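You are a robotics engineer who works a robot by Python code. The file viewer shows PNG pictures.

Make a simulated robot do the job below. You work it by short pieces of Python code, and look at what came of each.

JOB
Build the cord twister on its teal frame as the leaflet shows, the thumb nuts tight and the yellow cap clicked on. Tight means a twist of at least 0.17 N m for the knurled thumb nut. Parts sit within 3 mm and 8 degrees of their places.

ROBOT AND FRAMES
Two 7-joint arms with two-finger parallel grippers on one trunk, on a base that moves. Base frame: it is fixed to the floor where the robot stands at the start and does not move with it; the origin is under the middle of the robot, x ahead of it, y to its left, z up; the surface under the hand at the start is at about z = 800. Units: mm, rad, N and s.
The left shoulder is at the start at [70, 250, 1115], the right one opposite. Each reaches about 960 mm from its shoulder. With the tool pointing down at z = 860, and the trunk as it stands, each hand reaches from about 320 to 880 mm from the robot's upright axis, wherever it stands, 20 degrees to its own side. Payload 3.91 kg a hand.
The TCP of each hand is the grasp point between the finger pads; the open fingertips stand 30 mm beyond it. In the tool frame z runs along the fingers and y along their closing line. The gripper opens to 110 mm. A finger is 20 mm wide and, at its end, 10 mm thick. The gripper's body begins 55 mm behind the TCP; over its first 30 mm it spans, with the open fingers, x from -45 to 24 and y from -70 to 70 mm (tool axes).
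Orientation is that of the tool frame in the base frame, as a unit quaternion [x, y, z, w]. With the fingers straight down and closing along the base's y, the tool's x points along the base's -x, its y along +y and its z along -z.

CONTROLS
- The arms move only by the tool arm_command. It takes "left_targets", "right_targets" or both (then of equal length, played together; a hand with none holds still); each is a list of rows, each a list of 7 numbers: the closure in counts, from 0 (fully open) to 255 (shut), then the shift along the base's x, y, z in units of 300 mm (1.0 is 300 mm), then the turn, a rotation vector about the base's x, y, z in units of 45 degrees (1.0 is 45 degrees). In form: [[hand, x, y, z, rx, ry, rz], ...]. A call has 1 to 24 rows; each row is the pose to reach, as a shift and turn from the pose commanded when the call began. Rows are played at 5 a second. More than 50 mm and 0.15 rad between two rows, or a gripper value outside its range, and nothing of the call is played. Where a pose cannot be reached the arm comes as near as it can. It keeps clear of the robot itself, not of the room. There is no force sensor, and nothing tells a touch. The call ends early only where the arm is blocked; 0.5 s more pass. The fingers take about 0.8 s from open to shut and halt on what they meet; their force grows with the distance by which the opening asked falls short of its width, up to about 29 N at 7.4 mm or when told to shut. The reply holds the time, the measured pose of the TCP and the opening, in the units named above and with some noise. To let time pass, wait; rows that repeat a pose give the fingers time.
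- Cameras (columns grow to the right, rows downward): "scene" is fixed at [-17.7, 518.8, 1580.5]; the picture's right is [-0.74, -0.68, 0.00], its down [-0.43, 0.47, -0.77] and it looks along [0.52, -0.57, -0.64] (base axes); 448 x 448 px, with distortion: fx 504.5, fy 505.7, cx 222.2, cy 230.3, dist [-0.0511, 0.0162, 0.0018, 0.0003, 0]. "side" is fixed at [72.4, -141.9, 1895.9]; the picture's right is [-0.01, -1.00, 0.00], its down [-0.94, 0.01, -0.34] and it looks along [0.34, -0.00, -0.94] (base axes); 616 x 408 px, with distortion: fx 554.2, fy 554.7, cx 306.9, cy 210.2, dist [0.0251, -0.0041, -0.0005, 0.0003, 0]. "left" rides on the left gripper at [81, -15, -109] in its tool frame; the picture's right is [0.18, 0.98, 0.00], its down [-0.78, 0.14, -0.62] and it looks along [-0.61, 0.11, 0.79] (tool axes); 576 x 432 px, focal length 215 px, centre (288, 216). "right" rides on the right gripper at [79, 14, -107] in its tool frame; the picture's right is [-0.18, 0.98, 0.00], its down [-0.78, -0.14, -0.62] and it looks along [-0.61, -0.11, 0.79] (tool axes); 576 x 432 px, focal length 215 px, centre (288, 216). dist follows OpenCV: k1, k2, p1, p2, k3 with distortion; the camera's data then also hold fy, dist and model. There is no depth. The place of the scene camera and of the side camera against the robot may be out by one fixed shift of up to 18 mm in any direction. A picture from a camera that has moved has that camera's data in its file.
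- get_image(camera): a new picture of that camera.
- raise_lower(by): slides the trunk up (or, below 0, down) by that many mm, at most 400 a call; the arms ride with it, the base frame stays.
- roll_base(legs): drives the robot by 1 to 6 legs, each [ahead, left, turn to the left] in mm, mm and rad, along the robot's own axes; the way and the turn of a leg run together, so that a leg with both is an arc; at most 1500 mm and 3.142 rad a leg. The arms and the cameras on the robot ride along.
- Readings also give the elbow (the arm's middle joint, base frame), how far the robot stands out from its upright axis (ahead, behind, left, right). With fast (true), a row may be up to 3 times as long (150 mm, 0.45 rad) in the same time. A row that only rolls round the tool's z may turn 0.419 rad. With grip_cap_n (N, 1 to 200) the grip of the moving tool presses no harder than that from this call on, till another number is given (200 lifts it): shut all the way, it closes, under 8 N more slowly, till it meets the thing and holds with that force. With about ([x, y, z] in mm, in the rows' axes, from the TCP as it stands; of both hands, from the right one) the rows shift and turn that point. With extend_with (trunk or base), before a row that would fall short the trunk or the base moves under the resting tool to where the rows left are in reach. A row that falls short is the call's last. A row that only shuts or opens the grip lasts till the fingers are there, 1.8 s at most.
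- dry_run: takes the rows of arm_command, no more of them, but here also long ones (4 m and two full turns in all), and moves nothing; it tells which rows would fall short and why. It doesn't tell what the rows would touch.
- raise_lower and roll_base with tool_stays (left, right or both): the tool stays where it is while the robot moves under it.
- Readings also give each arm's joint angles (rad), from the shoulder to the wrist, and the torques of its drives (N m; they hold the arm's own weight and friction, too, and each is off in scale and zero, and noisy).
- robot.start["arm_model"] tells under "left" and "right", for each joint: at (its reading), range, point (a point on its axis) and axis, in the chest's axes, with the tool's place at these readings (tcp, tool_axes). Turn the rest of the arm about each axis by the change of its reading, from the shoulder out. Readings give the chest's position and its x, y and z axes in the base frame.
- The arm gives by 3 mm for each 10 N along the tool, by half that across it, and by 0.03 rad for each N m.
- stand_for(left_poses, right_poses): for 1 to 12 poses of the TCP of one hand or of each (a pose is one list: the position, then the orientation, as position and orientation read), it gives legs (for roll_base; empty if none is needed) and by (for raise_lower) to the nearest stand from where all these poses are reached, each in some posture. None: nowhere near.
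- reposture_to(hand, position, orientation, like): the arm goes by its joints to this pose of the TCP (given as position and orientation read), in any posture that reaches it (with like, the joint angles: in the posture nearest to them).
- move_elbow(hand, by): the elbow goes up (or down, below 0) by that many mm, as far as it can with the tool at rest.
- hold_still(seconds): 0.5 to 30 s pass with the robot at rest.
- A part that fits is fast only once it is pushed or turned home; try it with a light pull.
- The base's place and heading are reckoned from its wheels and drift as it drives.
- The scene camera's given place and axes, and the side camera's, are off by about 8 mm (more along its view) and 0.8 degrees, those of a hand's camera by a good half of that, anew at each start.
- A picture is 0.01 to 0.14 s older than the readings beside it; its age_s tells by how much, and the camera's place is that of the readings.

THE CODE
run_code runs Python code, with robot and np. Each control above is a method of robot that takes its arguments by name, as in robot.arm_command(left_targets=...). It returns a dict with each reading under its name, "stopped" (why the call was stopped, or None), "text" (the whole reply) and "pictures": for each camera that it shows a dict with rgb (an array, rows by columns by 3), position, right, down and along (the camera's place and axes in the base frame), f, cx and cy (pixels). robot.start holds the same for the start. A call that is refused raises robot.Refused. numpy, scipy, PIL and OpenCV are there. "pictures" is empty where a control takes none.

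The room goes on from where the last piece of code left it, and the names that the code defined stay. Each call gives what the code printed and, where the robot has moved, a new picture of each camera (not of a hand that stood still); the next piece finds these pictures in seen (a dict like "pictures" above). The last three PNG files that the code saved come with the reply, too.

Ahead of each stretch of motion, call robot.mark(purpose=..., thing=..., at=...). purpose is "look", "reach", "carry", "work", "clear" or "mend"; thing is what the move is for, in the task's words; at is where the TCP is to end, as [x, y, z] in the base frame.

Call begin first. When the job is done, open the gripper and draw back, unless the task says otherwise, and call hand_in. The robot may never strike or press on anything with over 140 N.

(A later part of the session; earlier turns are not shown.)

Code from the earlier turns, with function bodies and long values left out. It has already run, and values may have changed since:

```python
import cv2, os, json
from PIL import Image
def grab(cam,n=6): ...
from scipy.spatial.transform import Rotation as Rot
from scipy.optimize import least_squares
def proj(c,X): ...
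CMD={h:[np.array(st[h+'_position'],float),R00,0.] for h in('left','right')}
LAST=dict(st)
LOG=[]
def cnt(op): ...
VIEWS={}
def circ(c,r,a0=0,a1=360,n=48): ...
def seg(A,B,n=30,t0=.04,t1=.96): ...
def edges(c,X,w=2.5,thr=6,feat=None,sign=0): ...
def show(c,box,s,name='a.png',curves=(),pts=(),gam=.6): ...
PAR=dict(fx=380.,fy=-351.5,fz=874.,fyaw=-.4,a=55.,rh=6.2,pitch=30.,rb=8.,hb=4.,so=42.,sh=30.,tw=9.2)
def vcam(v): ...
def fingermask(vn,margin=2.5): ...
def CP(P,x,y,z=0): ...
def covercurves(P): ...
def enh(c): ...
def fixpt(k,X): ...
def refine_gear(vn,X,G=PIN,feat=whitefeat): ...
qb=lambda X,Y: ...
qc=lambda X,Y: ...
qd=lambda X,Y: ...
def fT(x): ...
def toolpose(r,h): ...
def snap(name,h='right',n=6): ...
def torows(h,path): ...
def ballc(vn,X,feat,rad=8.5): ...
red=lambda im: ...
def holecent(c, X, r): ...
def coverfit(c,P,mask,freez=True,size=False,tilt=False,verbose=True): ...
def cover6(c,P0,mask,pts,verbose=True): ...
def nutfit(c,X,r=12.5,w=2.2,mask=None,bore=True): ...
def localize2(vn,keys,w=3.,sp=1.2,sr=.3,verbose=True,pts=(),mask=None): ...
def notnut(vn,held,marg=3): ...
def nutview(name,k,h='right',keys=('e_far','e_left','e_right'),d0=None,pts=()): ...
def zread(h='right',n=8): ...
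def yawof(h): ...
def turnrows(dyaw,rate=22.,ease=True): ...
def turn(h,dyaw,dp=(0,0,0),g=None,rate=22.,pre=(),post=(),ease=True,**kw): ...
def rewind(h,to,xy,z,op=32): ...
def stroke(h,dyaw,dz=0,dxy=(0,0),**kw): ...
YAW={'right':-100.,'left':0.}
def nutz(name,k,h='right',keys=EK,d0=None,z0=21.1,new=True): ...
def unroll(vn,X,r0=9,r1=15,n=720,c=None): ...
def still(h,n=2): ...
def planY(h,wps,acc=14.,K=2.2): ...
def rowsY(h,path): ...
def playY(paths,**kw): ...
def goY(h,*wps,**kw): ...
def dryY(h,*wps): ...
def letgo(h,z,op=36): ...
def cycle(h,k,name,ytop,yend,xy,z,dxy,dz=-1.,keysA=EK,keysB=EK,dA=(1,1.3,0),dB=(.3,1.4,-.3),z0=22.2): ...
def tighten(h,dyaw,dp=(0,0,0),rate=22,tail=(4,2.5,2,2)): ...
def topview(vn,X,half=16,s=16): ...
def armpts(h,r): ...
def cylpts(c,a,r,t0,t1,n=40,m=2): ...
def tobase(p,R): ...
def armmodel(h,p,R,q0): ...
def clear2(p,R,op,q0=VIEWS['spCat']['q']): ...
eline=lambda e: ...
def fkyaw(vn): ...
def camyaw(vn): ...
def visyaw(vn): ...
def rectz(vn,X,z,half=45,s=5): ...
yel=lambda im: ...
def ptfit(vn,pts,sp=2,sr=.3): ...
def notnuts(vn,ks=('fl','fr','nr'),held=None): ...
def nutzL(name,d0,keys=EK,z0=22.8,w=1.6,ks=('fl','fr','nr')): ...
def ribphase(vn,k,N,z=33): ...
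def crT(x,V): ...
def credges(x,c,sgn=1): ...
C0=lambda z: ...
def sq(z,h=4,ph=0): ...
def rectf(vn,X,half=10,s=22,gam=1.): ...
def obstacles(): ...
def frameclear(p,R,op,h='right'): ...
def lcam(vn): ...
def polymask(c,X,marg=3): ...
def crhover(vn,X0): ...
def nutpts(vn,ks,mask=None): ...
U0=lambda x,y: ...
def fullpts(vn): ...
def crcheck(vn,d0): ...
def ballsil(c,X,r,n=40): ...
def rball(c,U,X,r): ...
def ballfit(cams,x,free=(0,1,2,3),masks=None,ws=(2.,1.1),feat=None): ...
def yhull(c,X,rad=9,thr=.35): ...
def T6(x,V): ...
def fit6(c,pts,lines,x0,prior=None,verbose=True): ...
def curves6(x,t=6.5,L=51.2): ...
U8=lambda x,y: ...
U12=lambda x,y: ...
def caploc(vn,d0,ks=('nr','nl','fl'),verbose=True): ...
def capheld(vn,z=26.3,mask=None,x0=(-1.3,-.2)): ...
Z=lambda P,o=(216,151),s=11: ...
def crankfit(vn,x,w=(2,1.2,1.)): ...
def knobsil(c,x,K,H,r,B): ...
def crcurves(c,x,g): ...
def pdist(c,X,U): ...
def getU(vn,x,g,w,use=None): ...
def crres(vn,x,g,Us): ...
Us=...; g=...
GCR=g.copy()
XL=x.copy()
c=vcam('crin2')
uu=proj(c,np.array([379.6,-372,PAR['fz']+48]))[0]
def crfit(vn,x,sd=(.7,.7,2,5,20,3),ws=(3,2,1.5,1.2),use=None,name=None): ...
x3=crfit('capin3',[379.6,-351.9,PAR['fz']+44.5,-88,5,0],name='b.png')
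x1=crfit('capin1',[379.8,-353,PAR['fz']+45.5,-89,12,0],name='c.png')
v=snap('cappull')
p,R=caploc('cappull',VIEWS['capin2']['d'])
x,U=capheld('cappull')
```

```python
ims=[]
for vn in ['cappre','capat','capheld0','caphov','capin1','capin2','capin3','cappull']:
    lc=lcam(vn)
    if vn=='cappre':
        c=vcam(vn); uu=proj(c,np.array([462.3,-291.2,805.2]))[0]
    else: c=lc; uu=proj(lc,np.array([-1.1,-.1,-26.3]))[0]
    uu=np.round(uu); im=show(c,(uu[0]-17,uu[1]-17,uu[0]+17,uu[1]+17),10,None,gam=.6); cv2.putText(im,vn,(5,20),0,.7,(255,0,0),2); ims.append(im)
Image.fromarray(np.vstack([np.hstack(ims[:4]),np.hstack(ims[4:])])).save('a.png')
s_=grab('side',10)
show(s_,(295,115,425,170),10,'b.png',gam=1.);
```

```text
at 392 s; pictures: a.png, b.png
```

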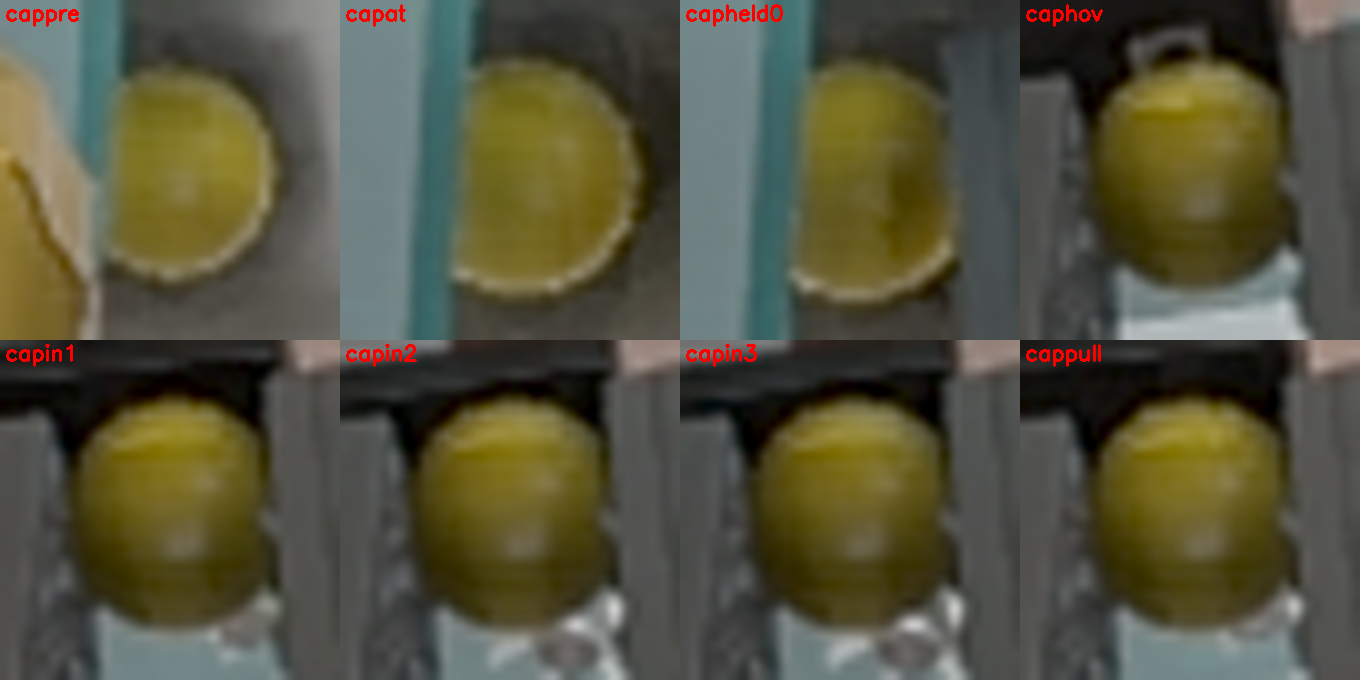

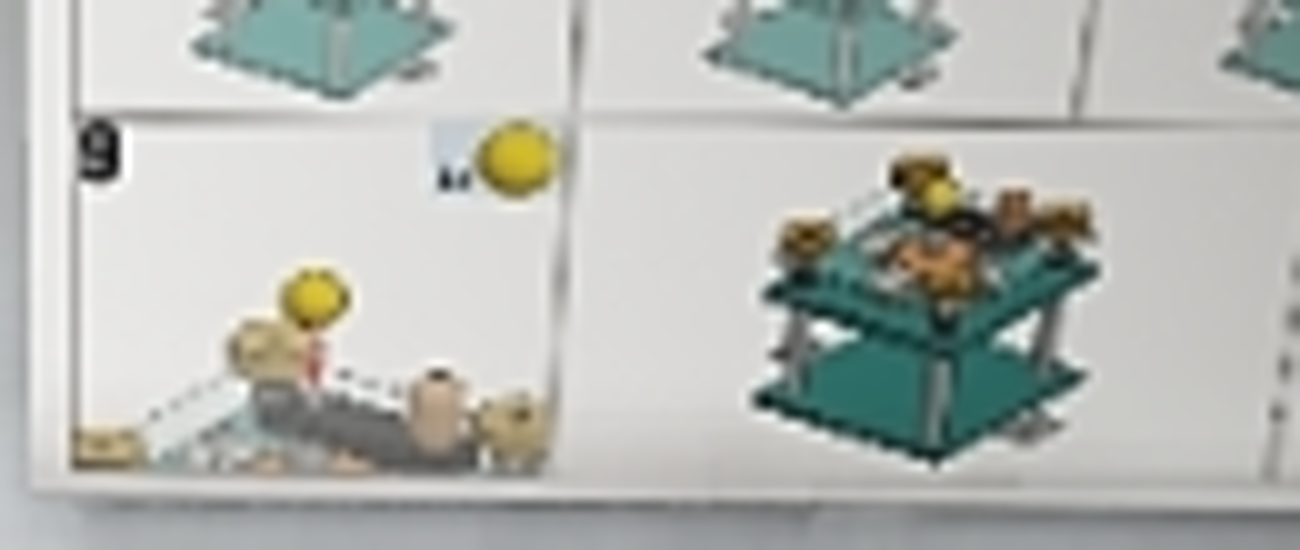

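```python
robot.mark(purpose='work',thing='lift the yellow cap clear and press it home again',at=[380.8,-353.7,955.3])
r=goY('right',dict(p=(380.1,-354.6,970),v=7))
v=snap('capup'); p,R=caploc('capup',VIEWS['cappull']['d'],verbose=False); print(p)
xu=crfit('capup',x1)
x,U=capheld('capup')
ims=[]
for vn in('caphov','capup'):
    im,dr=rectf(vn,np.array([379.63,-351.72,PAR['fz']+43.6]),half=12,s=22,gam=.5); dr(circ([379.63,-351.72,0],.3,n=8)); dr(sq(0,3.5,0) if False else []); ims.append(im)
Image.fromarray(np.hstack(ims)).save('a.png')
```

```text
r t 393.0 pos [ 380.8  -354.15  969.2 ] err [ 0.7   0.45 -0.8 ] rot err [ 0.11  0.23 -0.18] open 15.4 stop None
   yaw 1.0 q [0.99, 1.154, -1.529, 2.276, 1.068, -1.358, 1.157] T7 0.35 elbow [221.4, -676.4, 1247.7]
capup pose [ 380.51 -353.72  969.87] d [-0.6  0.5  0.2] [0.06 0.02 0.  ] vs cmd [ 0.41  0.88 -0.13] sd [0.22 0.19 0.44] [('e_left', 28, 0.11)]
[ 380.51 -353.72  969.87]
capup [ 379.13 -353.27  922.11  -89.13   10.34    0.39] top above plate 45.73 sd [0.2  0.15 0.44 0.21 0.44 0.35] rms 0.79 [14, 14, 30, 20, 50, 5, 6, 4, 5]
capup cap in level frame [ -1.06  -0.14 -26.3    8.87] 27
at 393 s; pictures: scene, right, side, a.png
```

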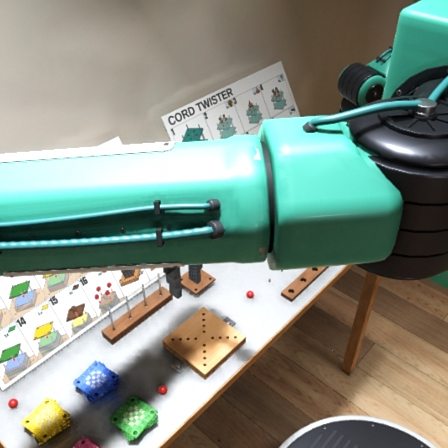

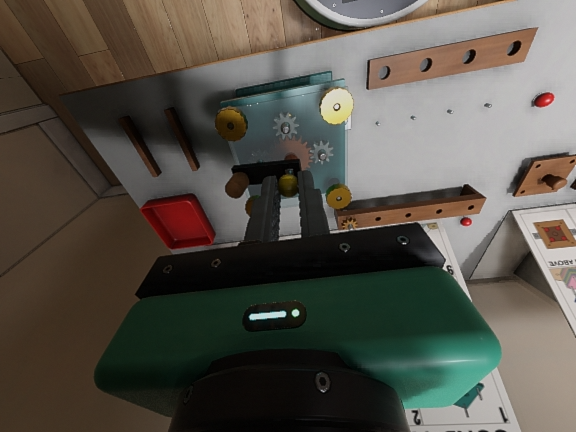

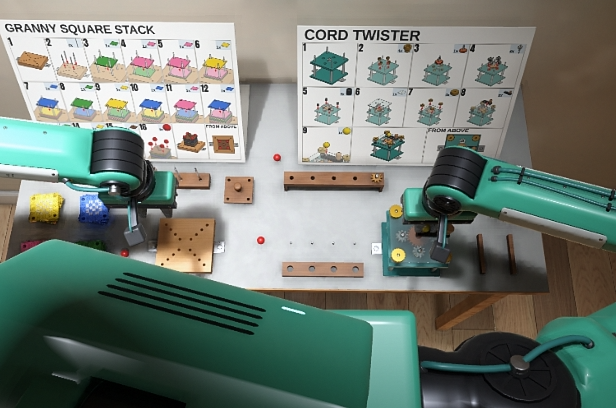

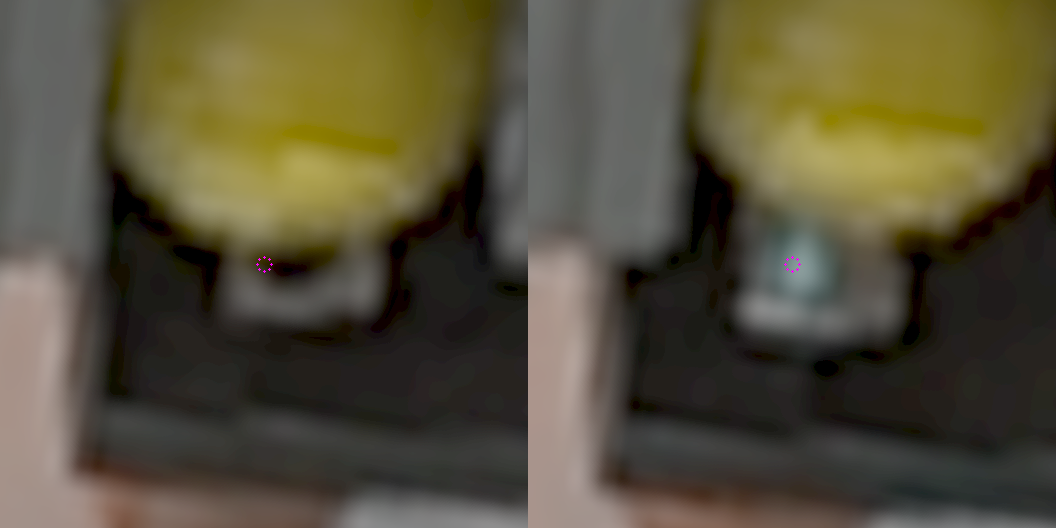

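```python
r=goY('right',dict(p=(380.1,-354.8,959.5),v=5,r=1.5),dict(p=(380.6,-353.5,955.0),v=2.5))
def capstate(vn,prev,xc,name=None):
    v=snap(vn); p,R=caploc(vn,VIEWS[prev]['d'],verbose=False); print('TCP',p,'cmd',CMD['right'][0],'dz',round(p[2]-CMD['right'][0][2],2),'tq',LAST['right_joint torques'])
    capheld(vn); return crfit(vn,xc,sd=(.7,.7,4,5,20,3),name=name)
xb1=capstate('capb1','capin1',(x3+x1)/2,'a.png')
```

```text
r t 394.1 pos [ 380.9  -351.75  956.9 ] err [0.3  1.75 1.9 ] rot err [ 0.11  0.23 -0.18] open 15.4 stop None
   yaw 1.0 q [1.0, 1.136, -1.58, 2.253, 1.042, -1.325, 1.169] T7 0.25 elbow [226.8, -673.9, 1246.5]
capb1 pose [ 380.41 -351.57  955.61] d [-0.61  0.35 -0.85] [-0.01  0.03  0.  ] vs cmd [-0.19  1.93  0.61] sd [0.2  0.17 0.4 ] [('e_left', 28, 0.0)]
TCP [ 380.41 -351.57  955.61] cmd [ 380.6 -353.5  955. ] dz 0.61 tq [14.77, 5.33, 3.69, 3.85, -0.07, -0.2, 0.25]
capb1 cap in level frame [ -1.2   -0.07 -26.3    8.79] 28
capb1 [ 379.07 -352.01  921.64  -88.89    7.68    0.81] top above plate 45.25 sd [0.12 0.   0.24 0.19 0.39 0.29] rms 0.66 [14, 14, 30, 20, 49, 5, 6, 0, 3]
at 394 s; pictures: scene, right, side, a.png
```

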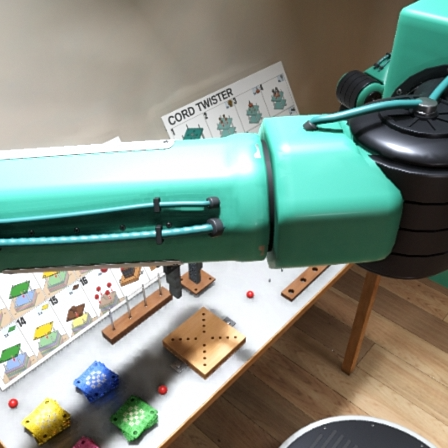

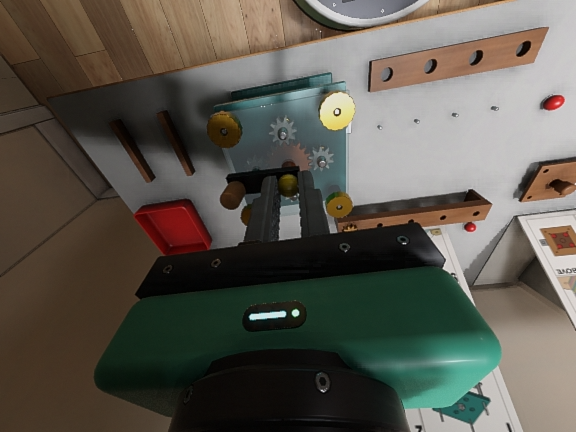

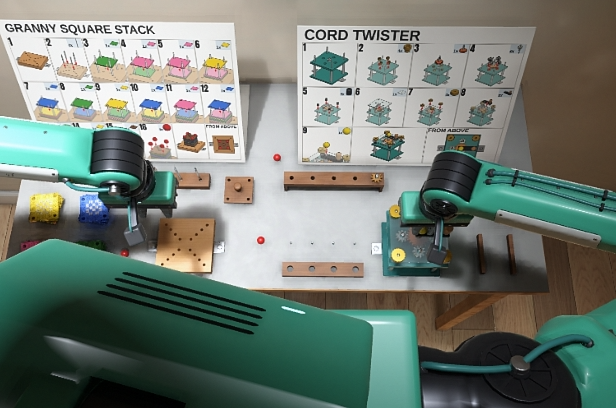

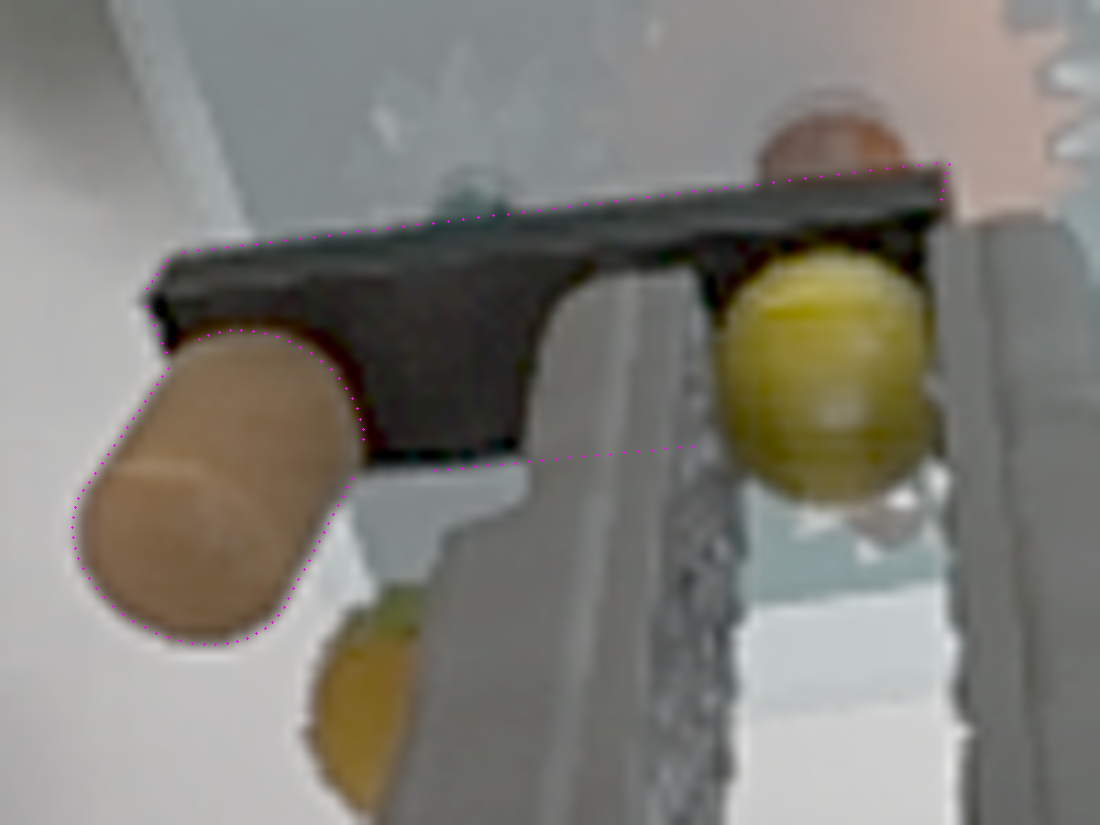

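```python
robot.mark(purpose='work',thing='press the yellow cap home until it clicks',at=[381.0,-354.2,943.2])
r=goY('right',dict(p=(380.9,-353.7,952),v=2.5,r=1),dict(p=(381.3,-354.4,943.2),v=3))
xb2=capstate('capb2','capin3',x3,'a.png')
```

```text
r t 395.4 pos [ 381.1  -352.05  953.5 ] err [-0.2   2.35 10.3 ] rot err [ 0.23  0.12 -0.18] open 15.6 stop None
   yaw 1.0 q [0.993, 1.133, -1.578, 2.239, 1.04, -1.316, 1.161] T7 0.27 elbow [224.1, -674.3, 1245.1]
capb2 pose [ 381.24 -351.29  952.8 ] d [-0.14  1.21 -0.29] [0.07 0.01 0.03] vs cmd [-0.06  3.11  9.6 ] sd [0.2  0.16 0.39] [('e_left', 28, 0.11)]
TCP [ 381.24 -351.29  952.8 ] cmd [ 381.3 -354.4  943.2] dz 9.6 tq [8.25, 5.49, 0.24, -3.02, -0.6, 0.1, 0.27]
capb2 cap in level frame [ -0.44  -0.23 -26.3    8.94] 30
capb2 [ 379.63 -351.88  921.23  -88.33    3.07   -0.29] top above plate 44.84 sd [0.1  0.   0.18 0.19 0.36 0.31] rms 0.6 [14, 13, 30, 20, 50, 5, 6, 0, 4]
at 395 s; pictures: scene, right, side, a.png
```

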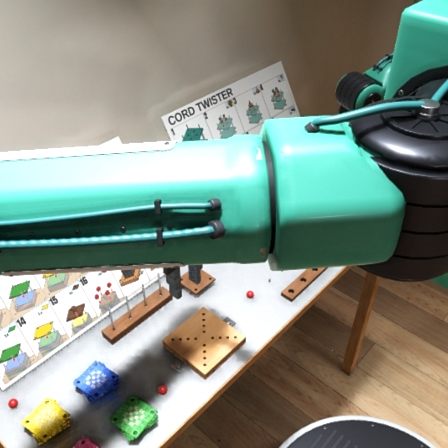

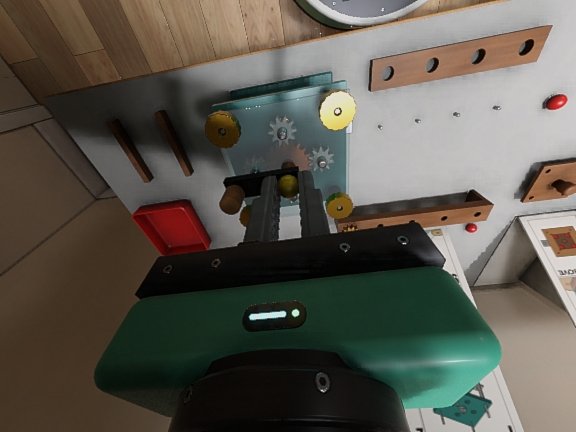

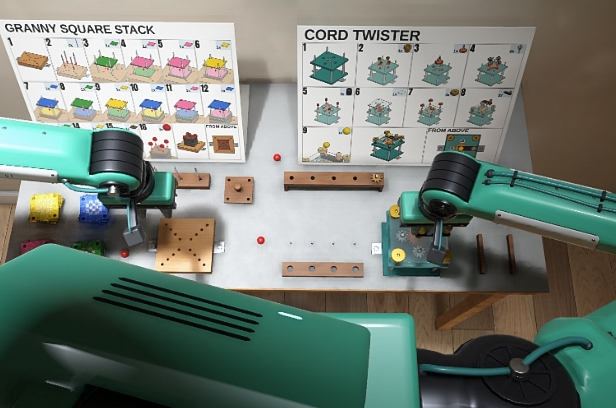

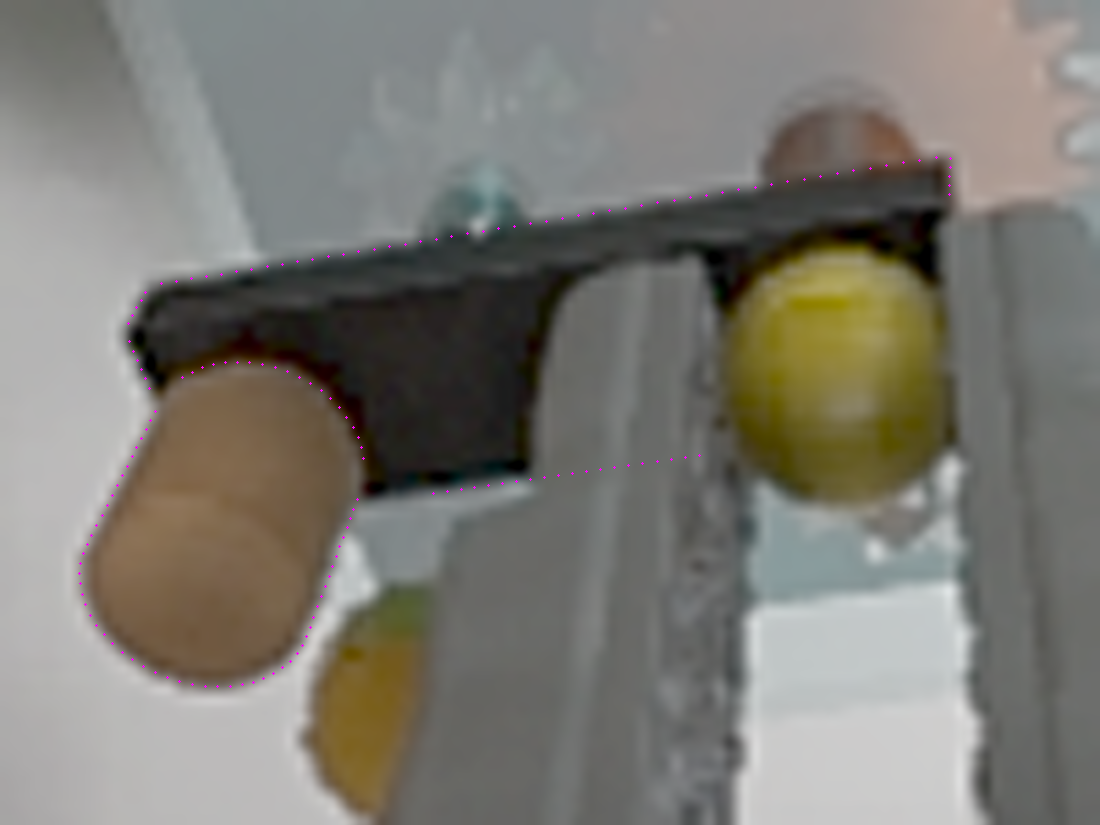

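```python
robot.mark(purpose='work',thing='light pull on the yellow cap to check the click',at=[380.4,-353.2,954.4])
r=goY('right',dict(p=(380.6,-353.4,951.5),v=4,r=1),dict(p=(380.4,-353.2,954.4),v=1.5))
xb3=capstate('capb3','cappull',xb2+[0,0,1,2,0,0],'a.png')
ims=[]
for vn in('capb1','capb2','capb3'):
    im,dr=rectf(vn,np.array([365,-351.72,PAR['fz']+12]),half=25,s=9,gam=.8); ims.append(im)
Image.fromarray(np.hstack(ims)).save('b.png')
```

```text
r t 396.4 pos [ 380.7  -352.45  953.7 ] err [ 0.3   0.75 -0.7 ] rot err [ 0.11  0.23 -0.18] open 15.4 stop None
   yaw 1.0 q [0.991, 1.136, -1.576, 2.248, 1.038, -1.323, 1.168] T7 0.33 elbow [224.0, -675.8, 1243.4]
capb3 pose [ 381.03 -351.78  953.01] d [-0.12  1.12 -0.19] [ 0.01  0.01 -0.01] vs cmd [ 0.63  1.42 -1.39] sd [0.2  0.16 0.39] [('e_left', 27, 0.01)]
TCP [ 381.03 -351.78  953.01] cmd [ 380.4 -353.2  954.4] dz -1.39 tq [17.08, 4.88, 5.13, 4.09, -0.09, -0.19, 0.33]
capb3 cap in level frame [ -0.48  -0.3  -26.3    8.92] 28
capb3 [ 379.39 -352.5   921.44  -88.26    3.04   -0.32] top above plate 45.06 sd [0.17 0.12 0.31 0.19 0.37 0.36] rms 0.61 [14, 13, 30, 20, 50, 5, 6, 0, 4]
at 396 s; pictures: scene, side, a.png, b.png
```

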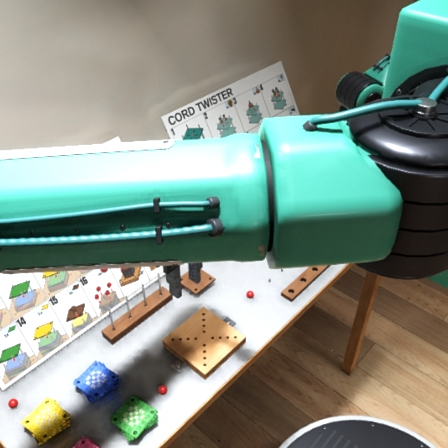

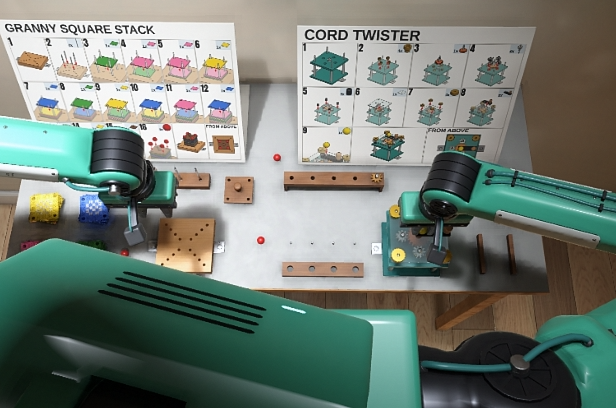

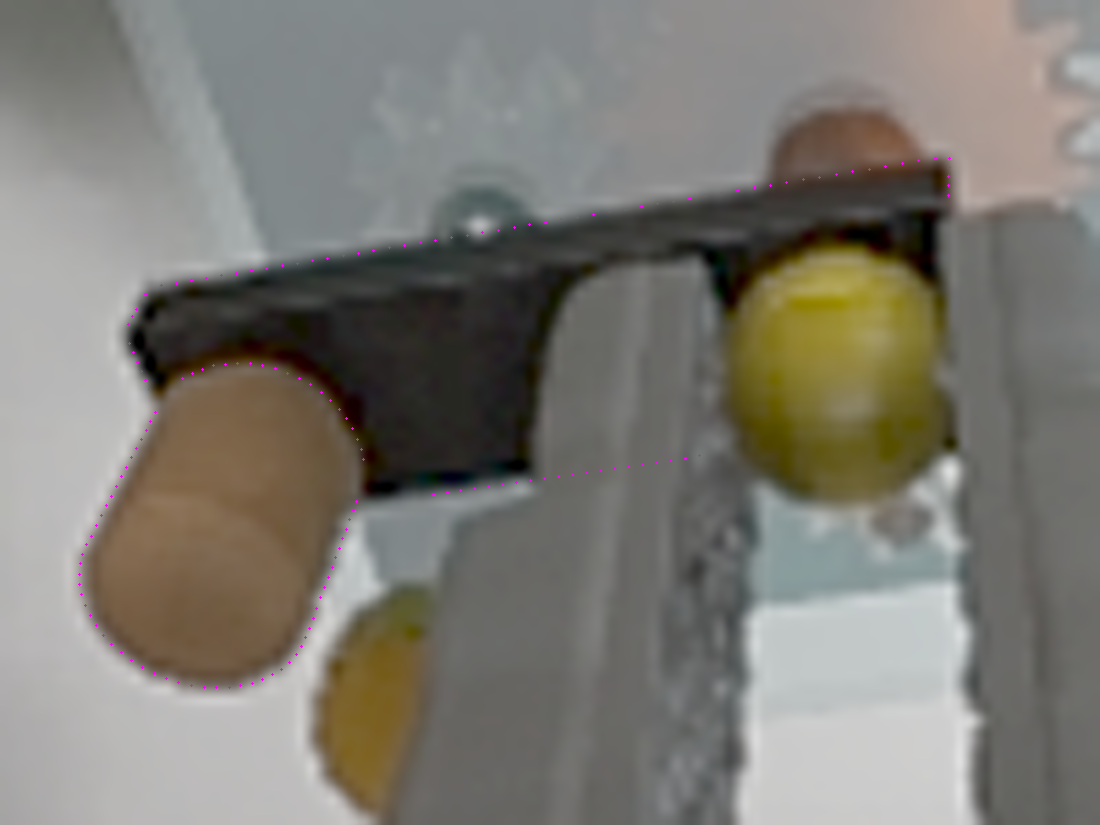

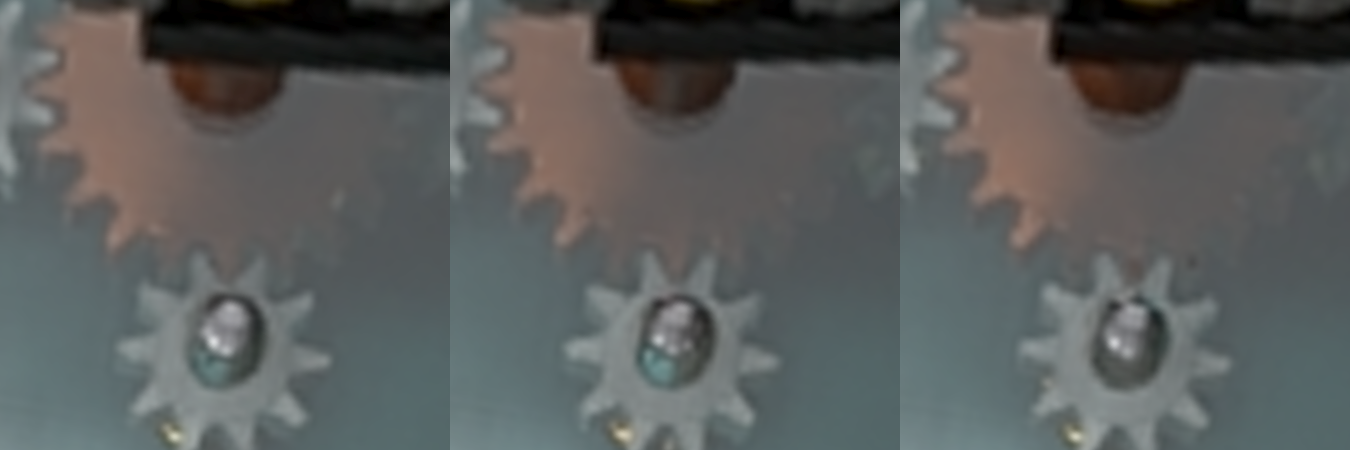

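```python
for L in LOG[-12:]: print(round(L.get('time',0),1) if 'time' in L else '', L['right_joint torques'])
def crfit2(vn,x,sd,name=None,ws=(4,3,2,1.5,1.2),use=None):
    pr=np.array(x,float); x=pr.copy()
    for w in ws:
        Us=getU(vn,x,GCR,w,use)
        s=least_squares(lambda v:np.r_[crres(vn,v,GCR,Us)/.3,(v-pr)/np.array(sd)],x,loss='soft_l1'); x=s.x
    print(vn,x,'sd',np.sqrt(np.diag(np.linalg.inv(s.jac.T@s.jac))),'rms',np.sqrt(np.mean(s.fun**2)).round(2),[len(U) for U in Us])
    if name:
        c=vcam(vn); uu=proj(c,T6(x,[20,0,4]))[0]
        show(c,(uu[0]-50,uu[1]-35,uu[0]+50,uu[1]+40),11,name,curves=crcurves(c,x,GCR),gam=.45)
    return x
for vn in ('crpre','crat','crheld0','crhov'): print(vn,VIEWS[vn]['cmd'][0],VIEWS[vn]['R'].as_euler('ZYX',degrees=True))
c=vcam('crat'); uu=proj(c,np.array([467,-419,810.]))[0]
show(c,(uu[0]-60,uu[1]-45,uu[0]+60,uu[1]+45),9,'a.png',gam=.5);
```

```text
382.9 [20.44, 3.53, 4.96, 3.76, 0.01, -0.03, 0.2]
384.1 [19.07, 4.16, 4.62, 4.13, 0.0, -0.1, 0.37]
384.7 [19.6, 4.49, 4.1, 3.5, 0.02, -0.15, 0.33]
387.6 [14.08, 5.19, 4.76, 3.58, 0.11, -0.24, 0.28]
388.5 [15.55, 5.78, 4.71, 2.73, -0.02, -0.12, 0.3]
389.5 [11.15, 5.54, 2.11, 0.44, -0.14, -0.04, 0.25]
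390.7 [9.7, 5.1, 0.85, -2.95, -0.51, 0.1, 0.17]
392.2 [15.14, 5.81, 3.85, 4.12, -0.04, -0.26, 0.21]
393.0 [15.72, 5.35, 4.3, 3.36, 0.16, -0.28, 0.35]
394.1 [14.77, 5.33, 3.69, 3.85, -0.07, -0.2, 0.25]
395.4 [8.25, 5.49, 0.24, -3.02, -0.6, 0.1, 0.27]
396.4 [17.08, 4.88, 5.13, 4.09, -0.09, -0.19, 0.33]
crpre [ 466.15 -420.43  864.  ] [166.45  -0.38 179.89]
crat [ 467.25 -420.73  830.3 ] [ 166.86    0.04 -179.86]
crheld0 [ 467.25 -420.73  830.3 ] [ 166.93   -0.17 -179.92]
crhov [ 380.21 -374.02  965.  ] [-179.21    0.01  179.82]
at 396 s; pictures: a.png
```

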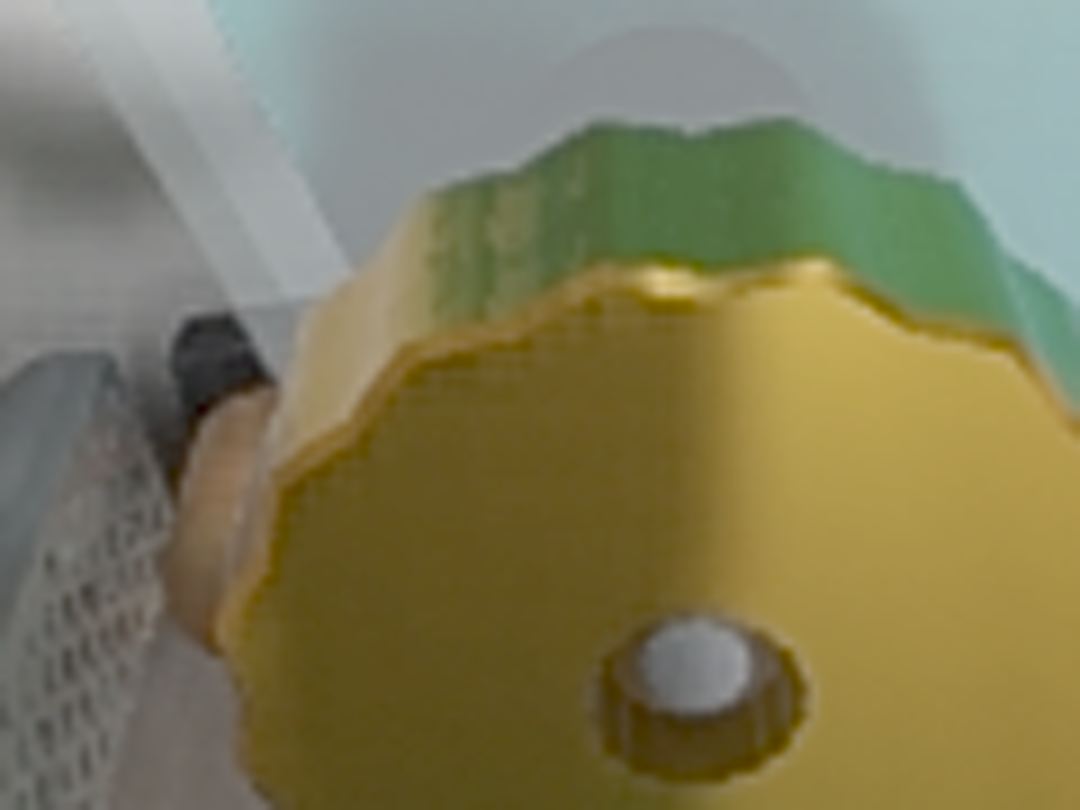

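```python
for vn in ('crhov','crmid','crin','crin2'):
    p=VIEWS[vn]['p']+VIEWS[vn]['d'][:3]; p2=VIEWS['crin2']['p']+VIEWS['crin2']['d'][:3]
    xx=crfit2(vn,XL+np.r_[p-p2,0,0,0],(2,2,3,5,10,3),ws=(2,1.5,1.2)); print('   rel TCP',xx[:3]-p)
```

```text
crhov [ 378.71 -352.03  940.79  -89.94   -1.03    0.01] sd [0.27 0.17 0.5  0.36 0.69 0.38] rms 0.7 [0, 14, 17, 17, 48, 0, 0, 20, 0]
   rel TCP [ -1.19  20.64 -24.67]
crmid [ 380.33 -352.21  922.79  -89.91   -0.42   -0.28] sd [0.27 0.18 0.5  0.36 0.69 0.36] rms 0.7 [0, 14, 17, 17, 48, 0, 0, 20, 0]
   rel TCP [ -1.21  20.56 -24.35]
crin [ 379.96 -351.76  920.13  -89.82   -0.13   -0.23] sd [0.28 0.17 0.52 0.37 0.7  0.38] rms 0.86 [0, 14, 16, 17, 48, 0, 0, 20, 0]
   rel TCP [ -1.33  20.66 -24.1 ]
crin2 [ 380.03 -351.68  919.95  -89.8     0.06   -0.06] sd [0.28 0.17 0.52 0.36 0.68 0.36] rms 0.72 [0, 14, 17, 17, 48, 0, 0, 20, 0]
   rel TCP [ -1.24  20.68 -24.18]
at 396 s; pictures: none, as the robot has not moved
```

```python
robot.mark(purpose='clear',thing='let go of the yellow cap and draw back',at=[380.4,-353.2,995])
h='right'; p=CMD[h][0].copy()
path=[(p+[0,0,-.6],YAW[h],cnt(30)),(p+[0,0,-.6],YAW[h],cnt(30)),(p,YAW[h],cnt(30))]
sv=[CMD[h][0].copy(),CMD[h][1],CMD[h][2]]; CMD[h][2]=cnt(30)
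path+=planY(h,[dict(p=(380.4,-353.2,995),v=16)]); CMD[h]=sv
r=playY({h:path})
v=snap('capout'); p,R=caploc('capout',VIEWS['capup']['d']); print(p)
xo=crfit('capout',xb3,sd=(.7,.7,4,5,20,3),name='a.png')
c=vcam('capout'); uu=proj(c,np.array([379.6,-351.7,PAR['fz']+25]))[0]
show(c,(uu[0]-90,uu[1]-65,uu[0]+80,uu[1]+75),6,'b.png',gam=.7);
```

```text
r t 398.5 pos [ 381.1  -352.35  995.6 ] err [0.7  0.85 0.6 ] rot err [ 0.11  0.23 -0.18] open 30.1 stop None
   yaw 1.0 q [1.047, 1.168, -1.524, 2.311, 1.124, -1.393, 1.166] T7 0.37 elbow [222.1, -680.5, 1262.4]
   nr [0.22 0.01] [ 0.2 -0. ] 12.2
   nl [0.09 0.33] [0.07 0.32] 12.32
   fl [-0.31 -1.85] [-0.14  0.32] 14.69
capout pose [ 380.98 -351.56  996.22] d [-0.6   1.25  0.24] [-0.02 -0.01  0.1 ] vs cmd [0.58 1.64 1.22] sd [0.26 0.24 0.51] [('e_left', 28, 0.19)]
[ 380.98 -351.56  996.22]
capout [ 379.07 -352.94  920.91  -88.53    3.98    0.16] top above plate 44.53 sd [0.23 0.19 0.55 0.19 0.41 0.31] rms 0.7 [13, 13, 30, 20, 50, 5, 6, 20, 5]
at 399 s; pictures: scene, right, side, a.png, b.png
```

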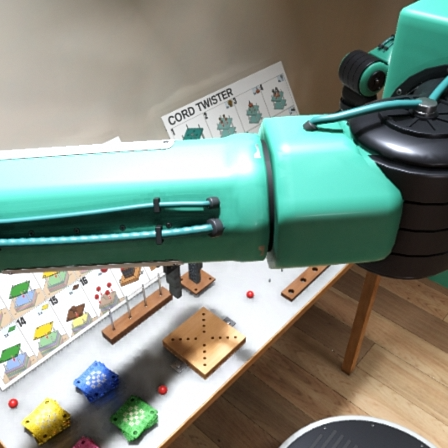

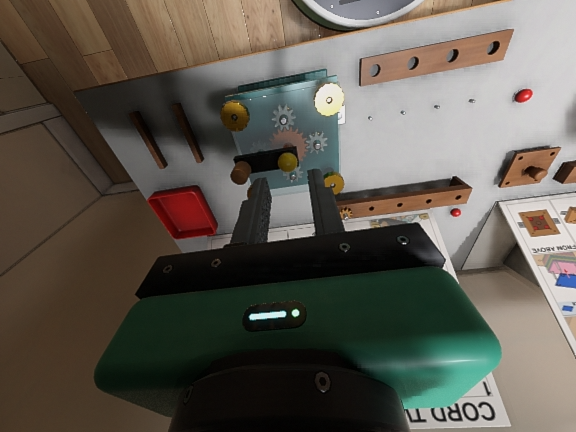

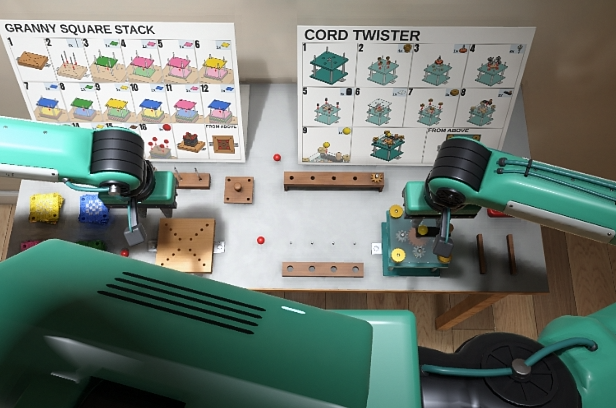

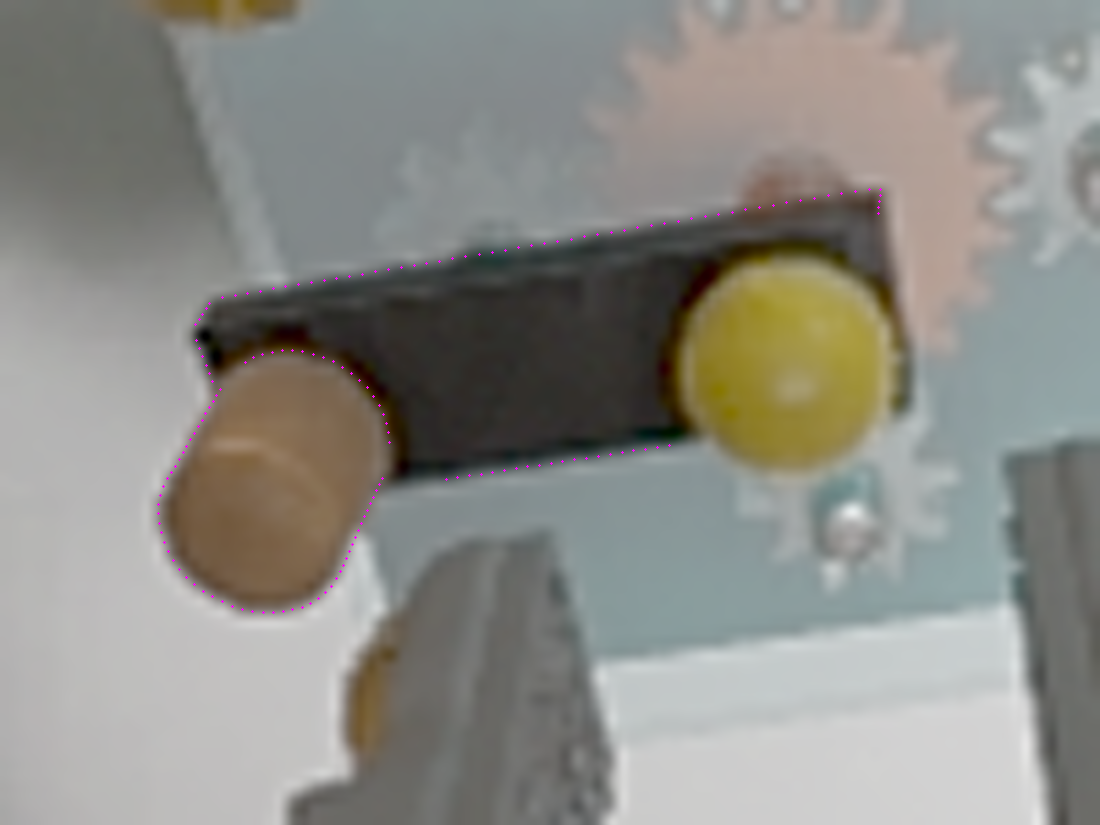

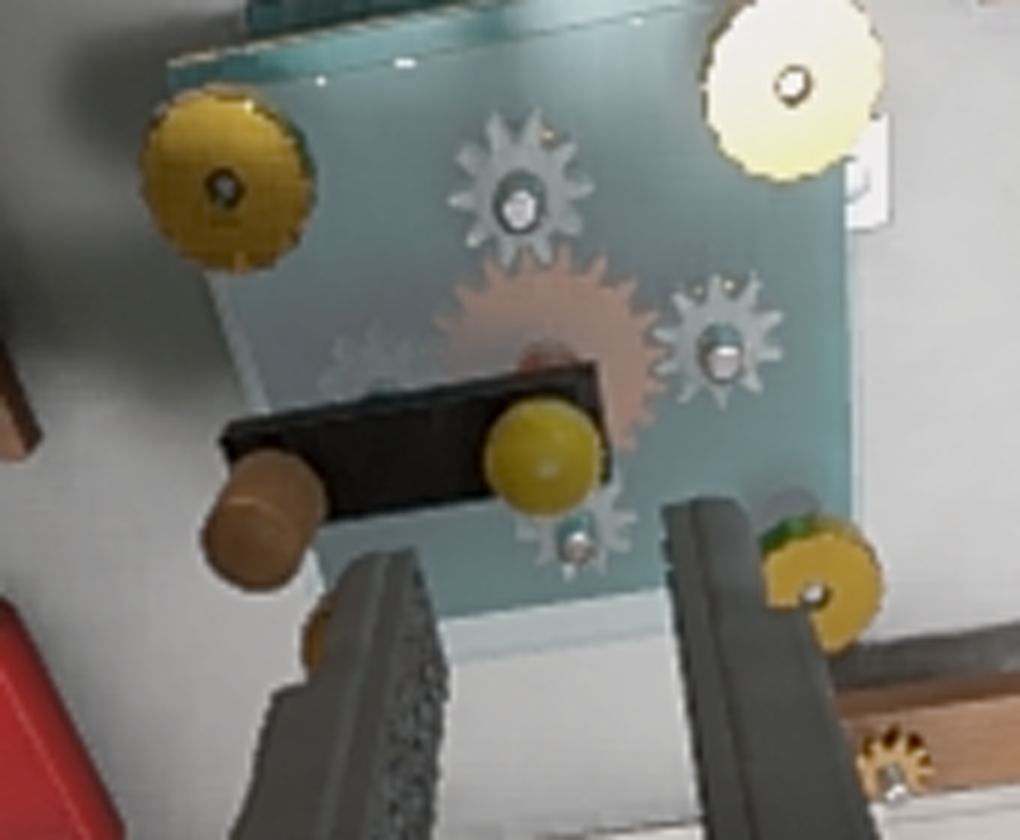

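```python
robot.mark(purpose='clear',thing='draw the right hand back from the cord twister',at=[420,-450,1040])
r=goY('right',dict(p=(385,-365,1025),v=30,r=25),dict(p=(420,-450,1040),v=36))
v=snap('final')
s_=grab('side',10)
show(s_,(360,180,480,290),8,'a.png',gam=.9);
show(s_,(295,20,545,170),5,'b.png',gam=1.);
c=vcam('final'); uu=proj(c,np.array([379.6,-351.7,PAR['fz']+15]))[0]
show(c,(uu[0]-80,uu[1]-70,uu[0]+80,uu[1]+70),6,'c.png',gam=.7);
```

```text
r t 400.2 pos [ 420.23 -449.84 1039.9 ] err [ 0.23  0.16 -0.1 ] rot err [ 0.23  0.23 -0.18] open 30.1 stop None
   yaw 1.0 q [1.115, 1.361, -1.422, 2.194, 1.321, -1.384, 0.834] T7 0.29 elbow [162.5, -707.8, 1304.5]
at 400 s; pictures: scene, right, side, a.png, b.png, c.png
```

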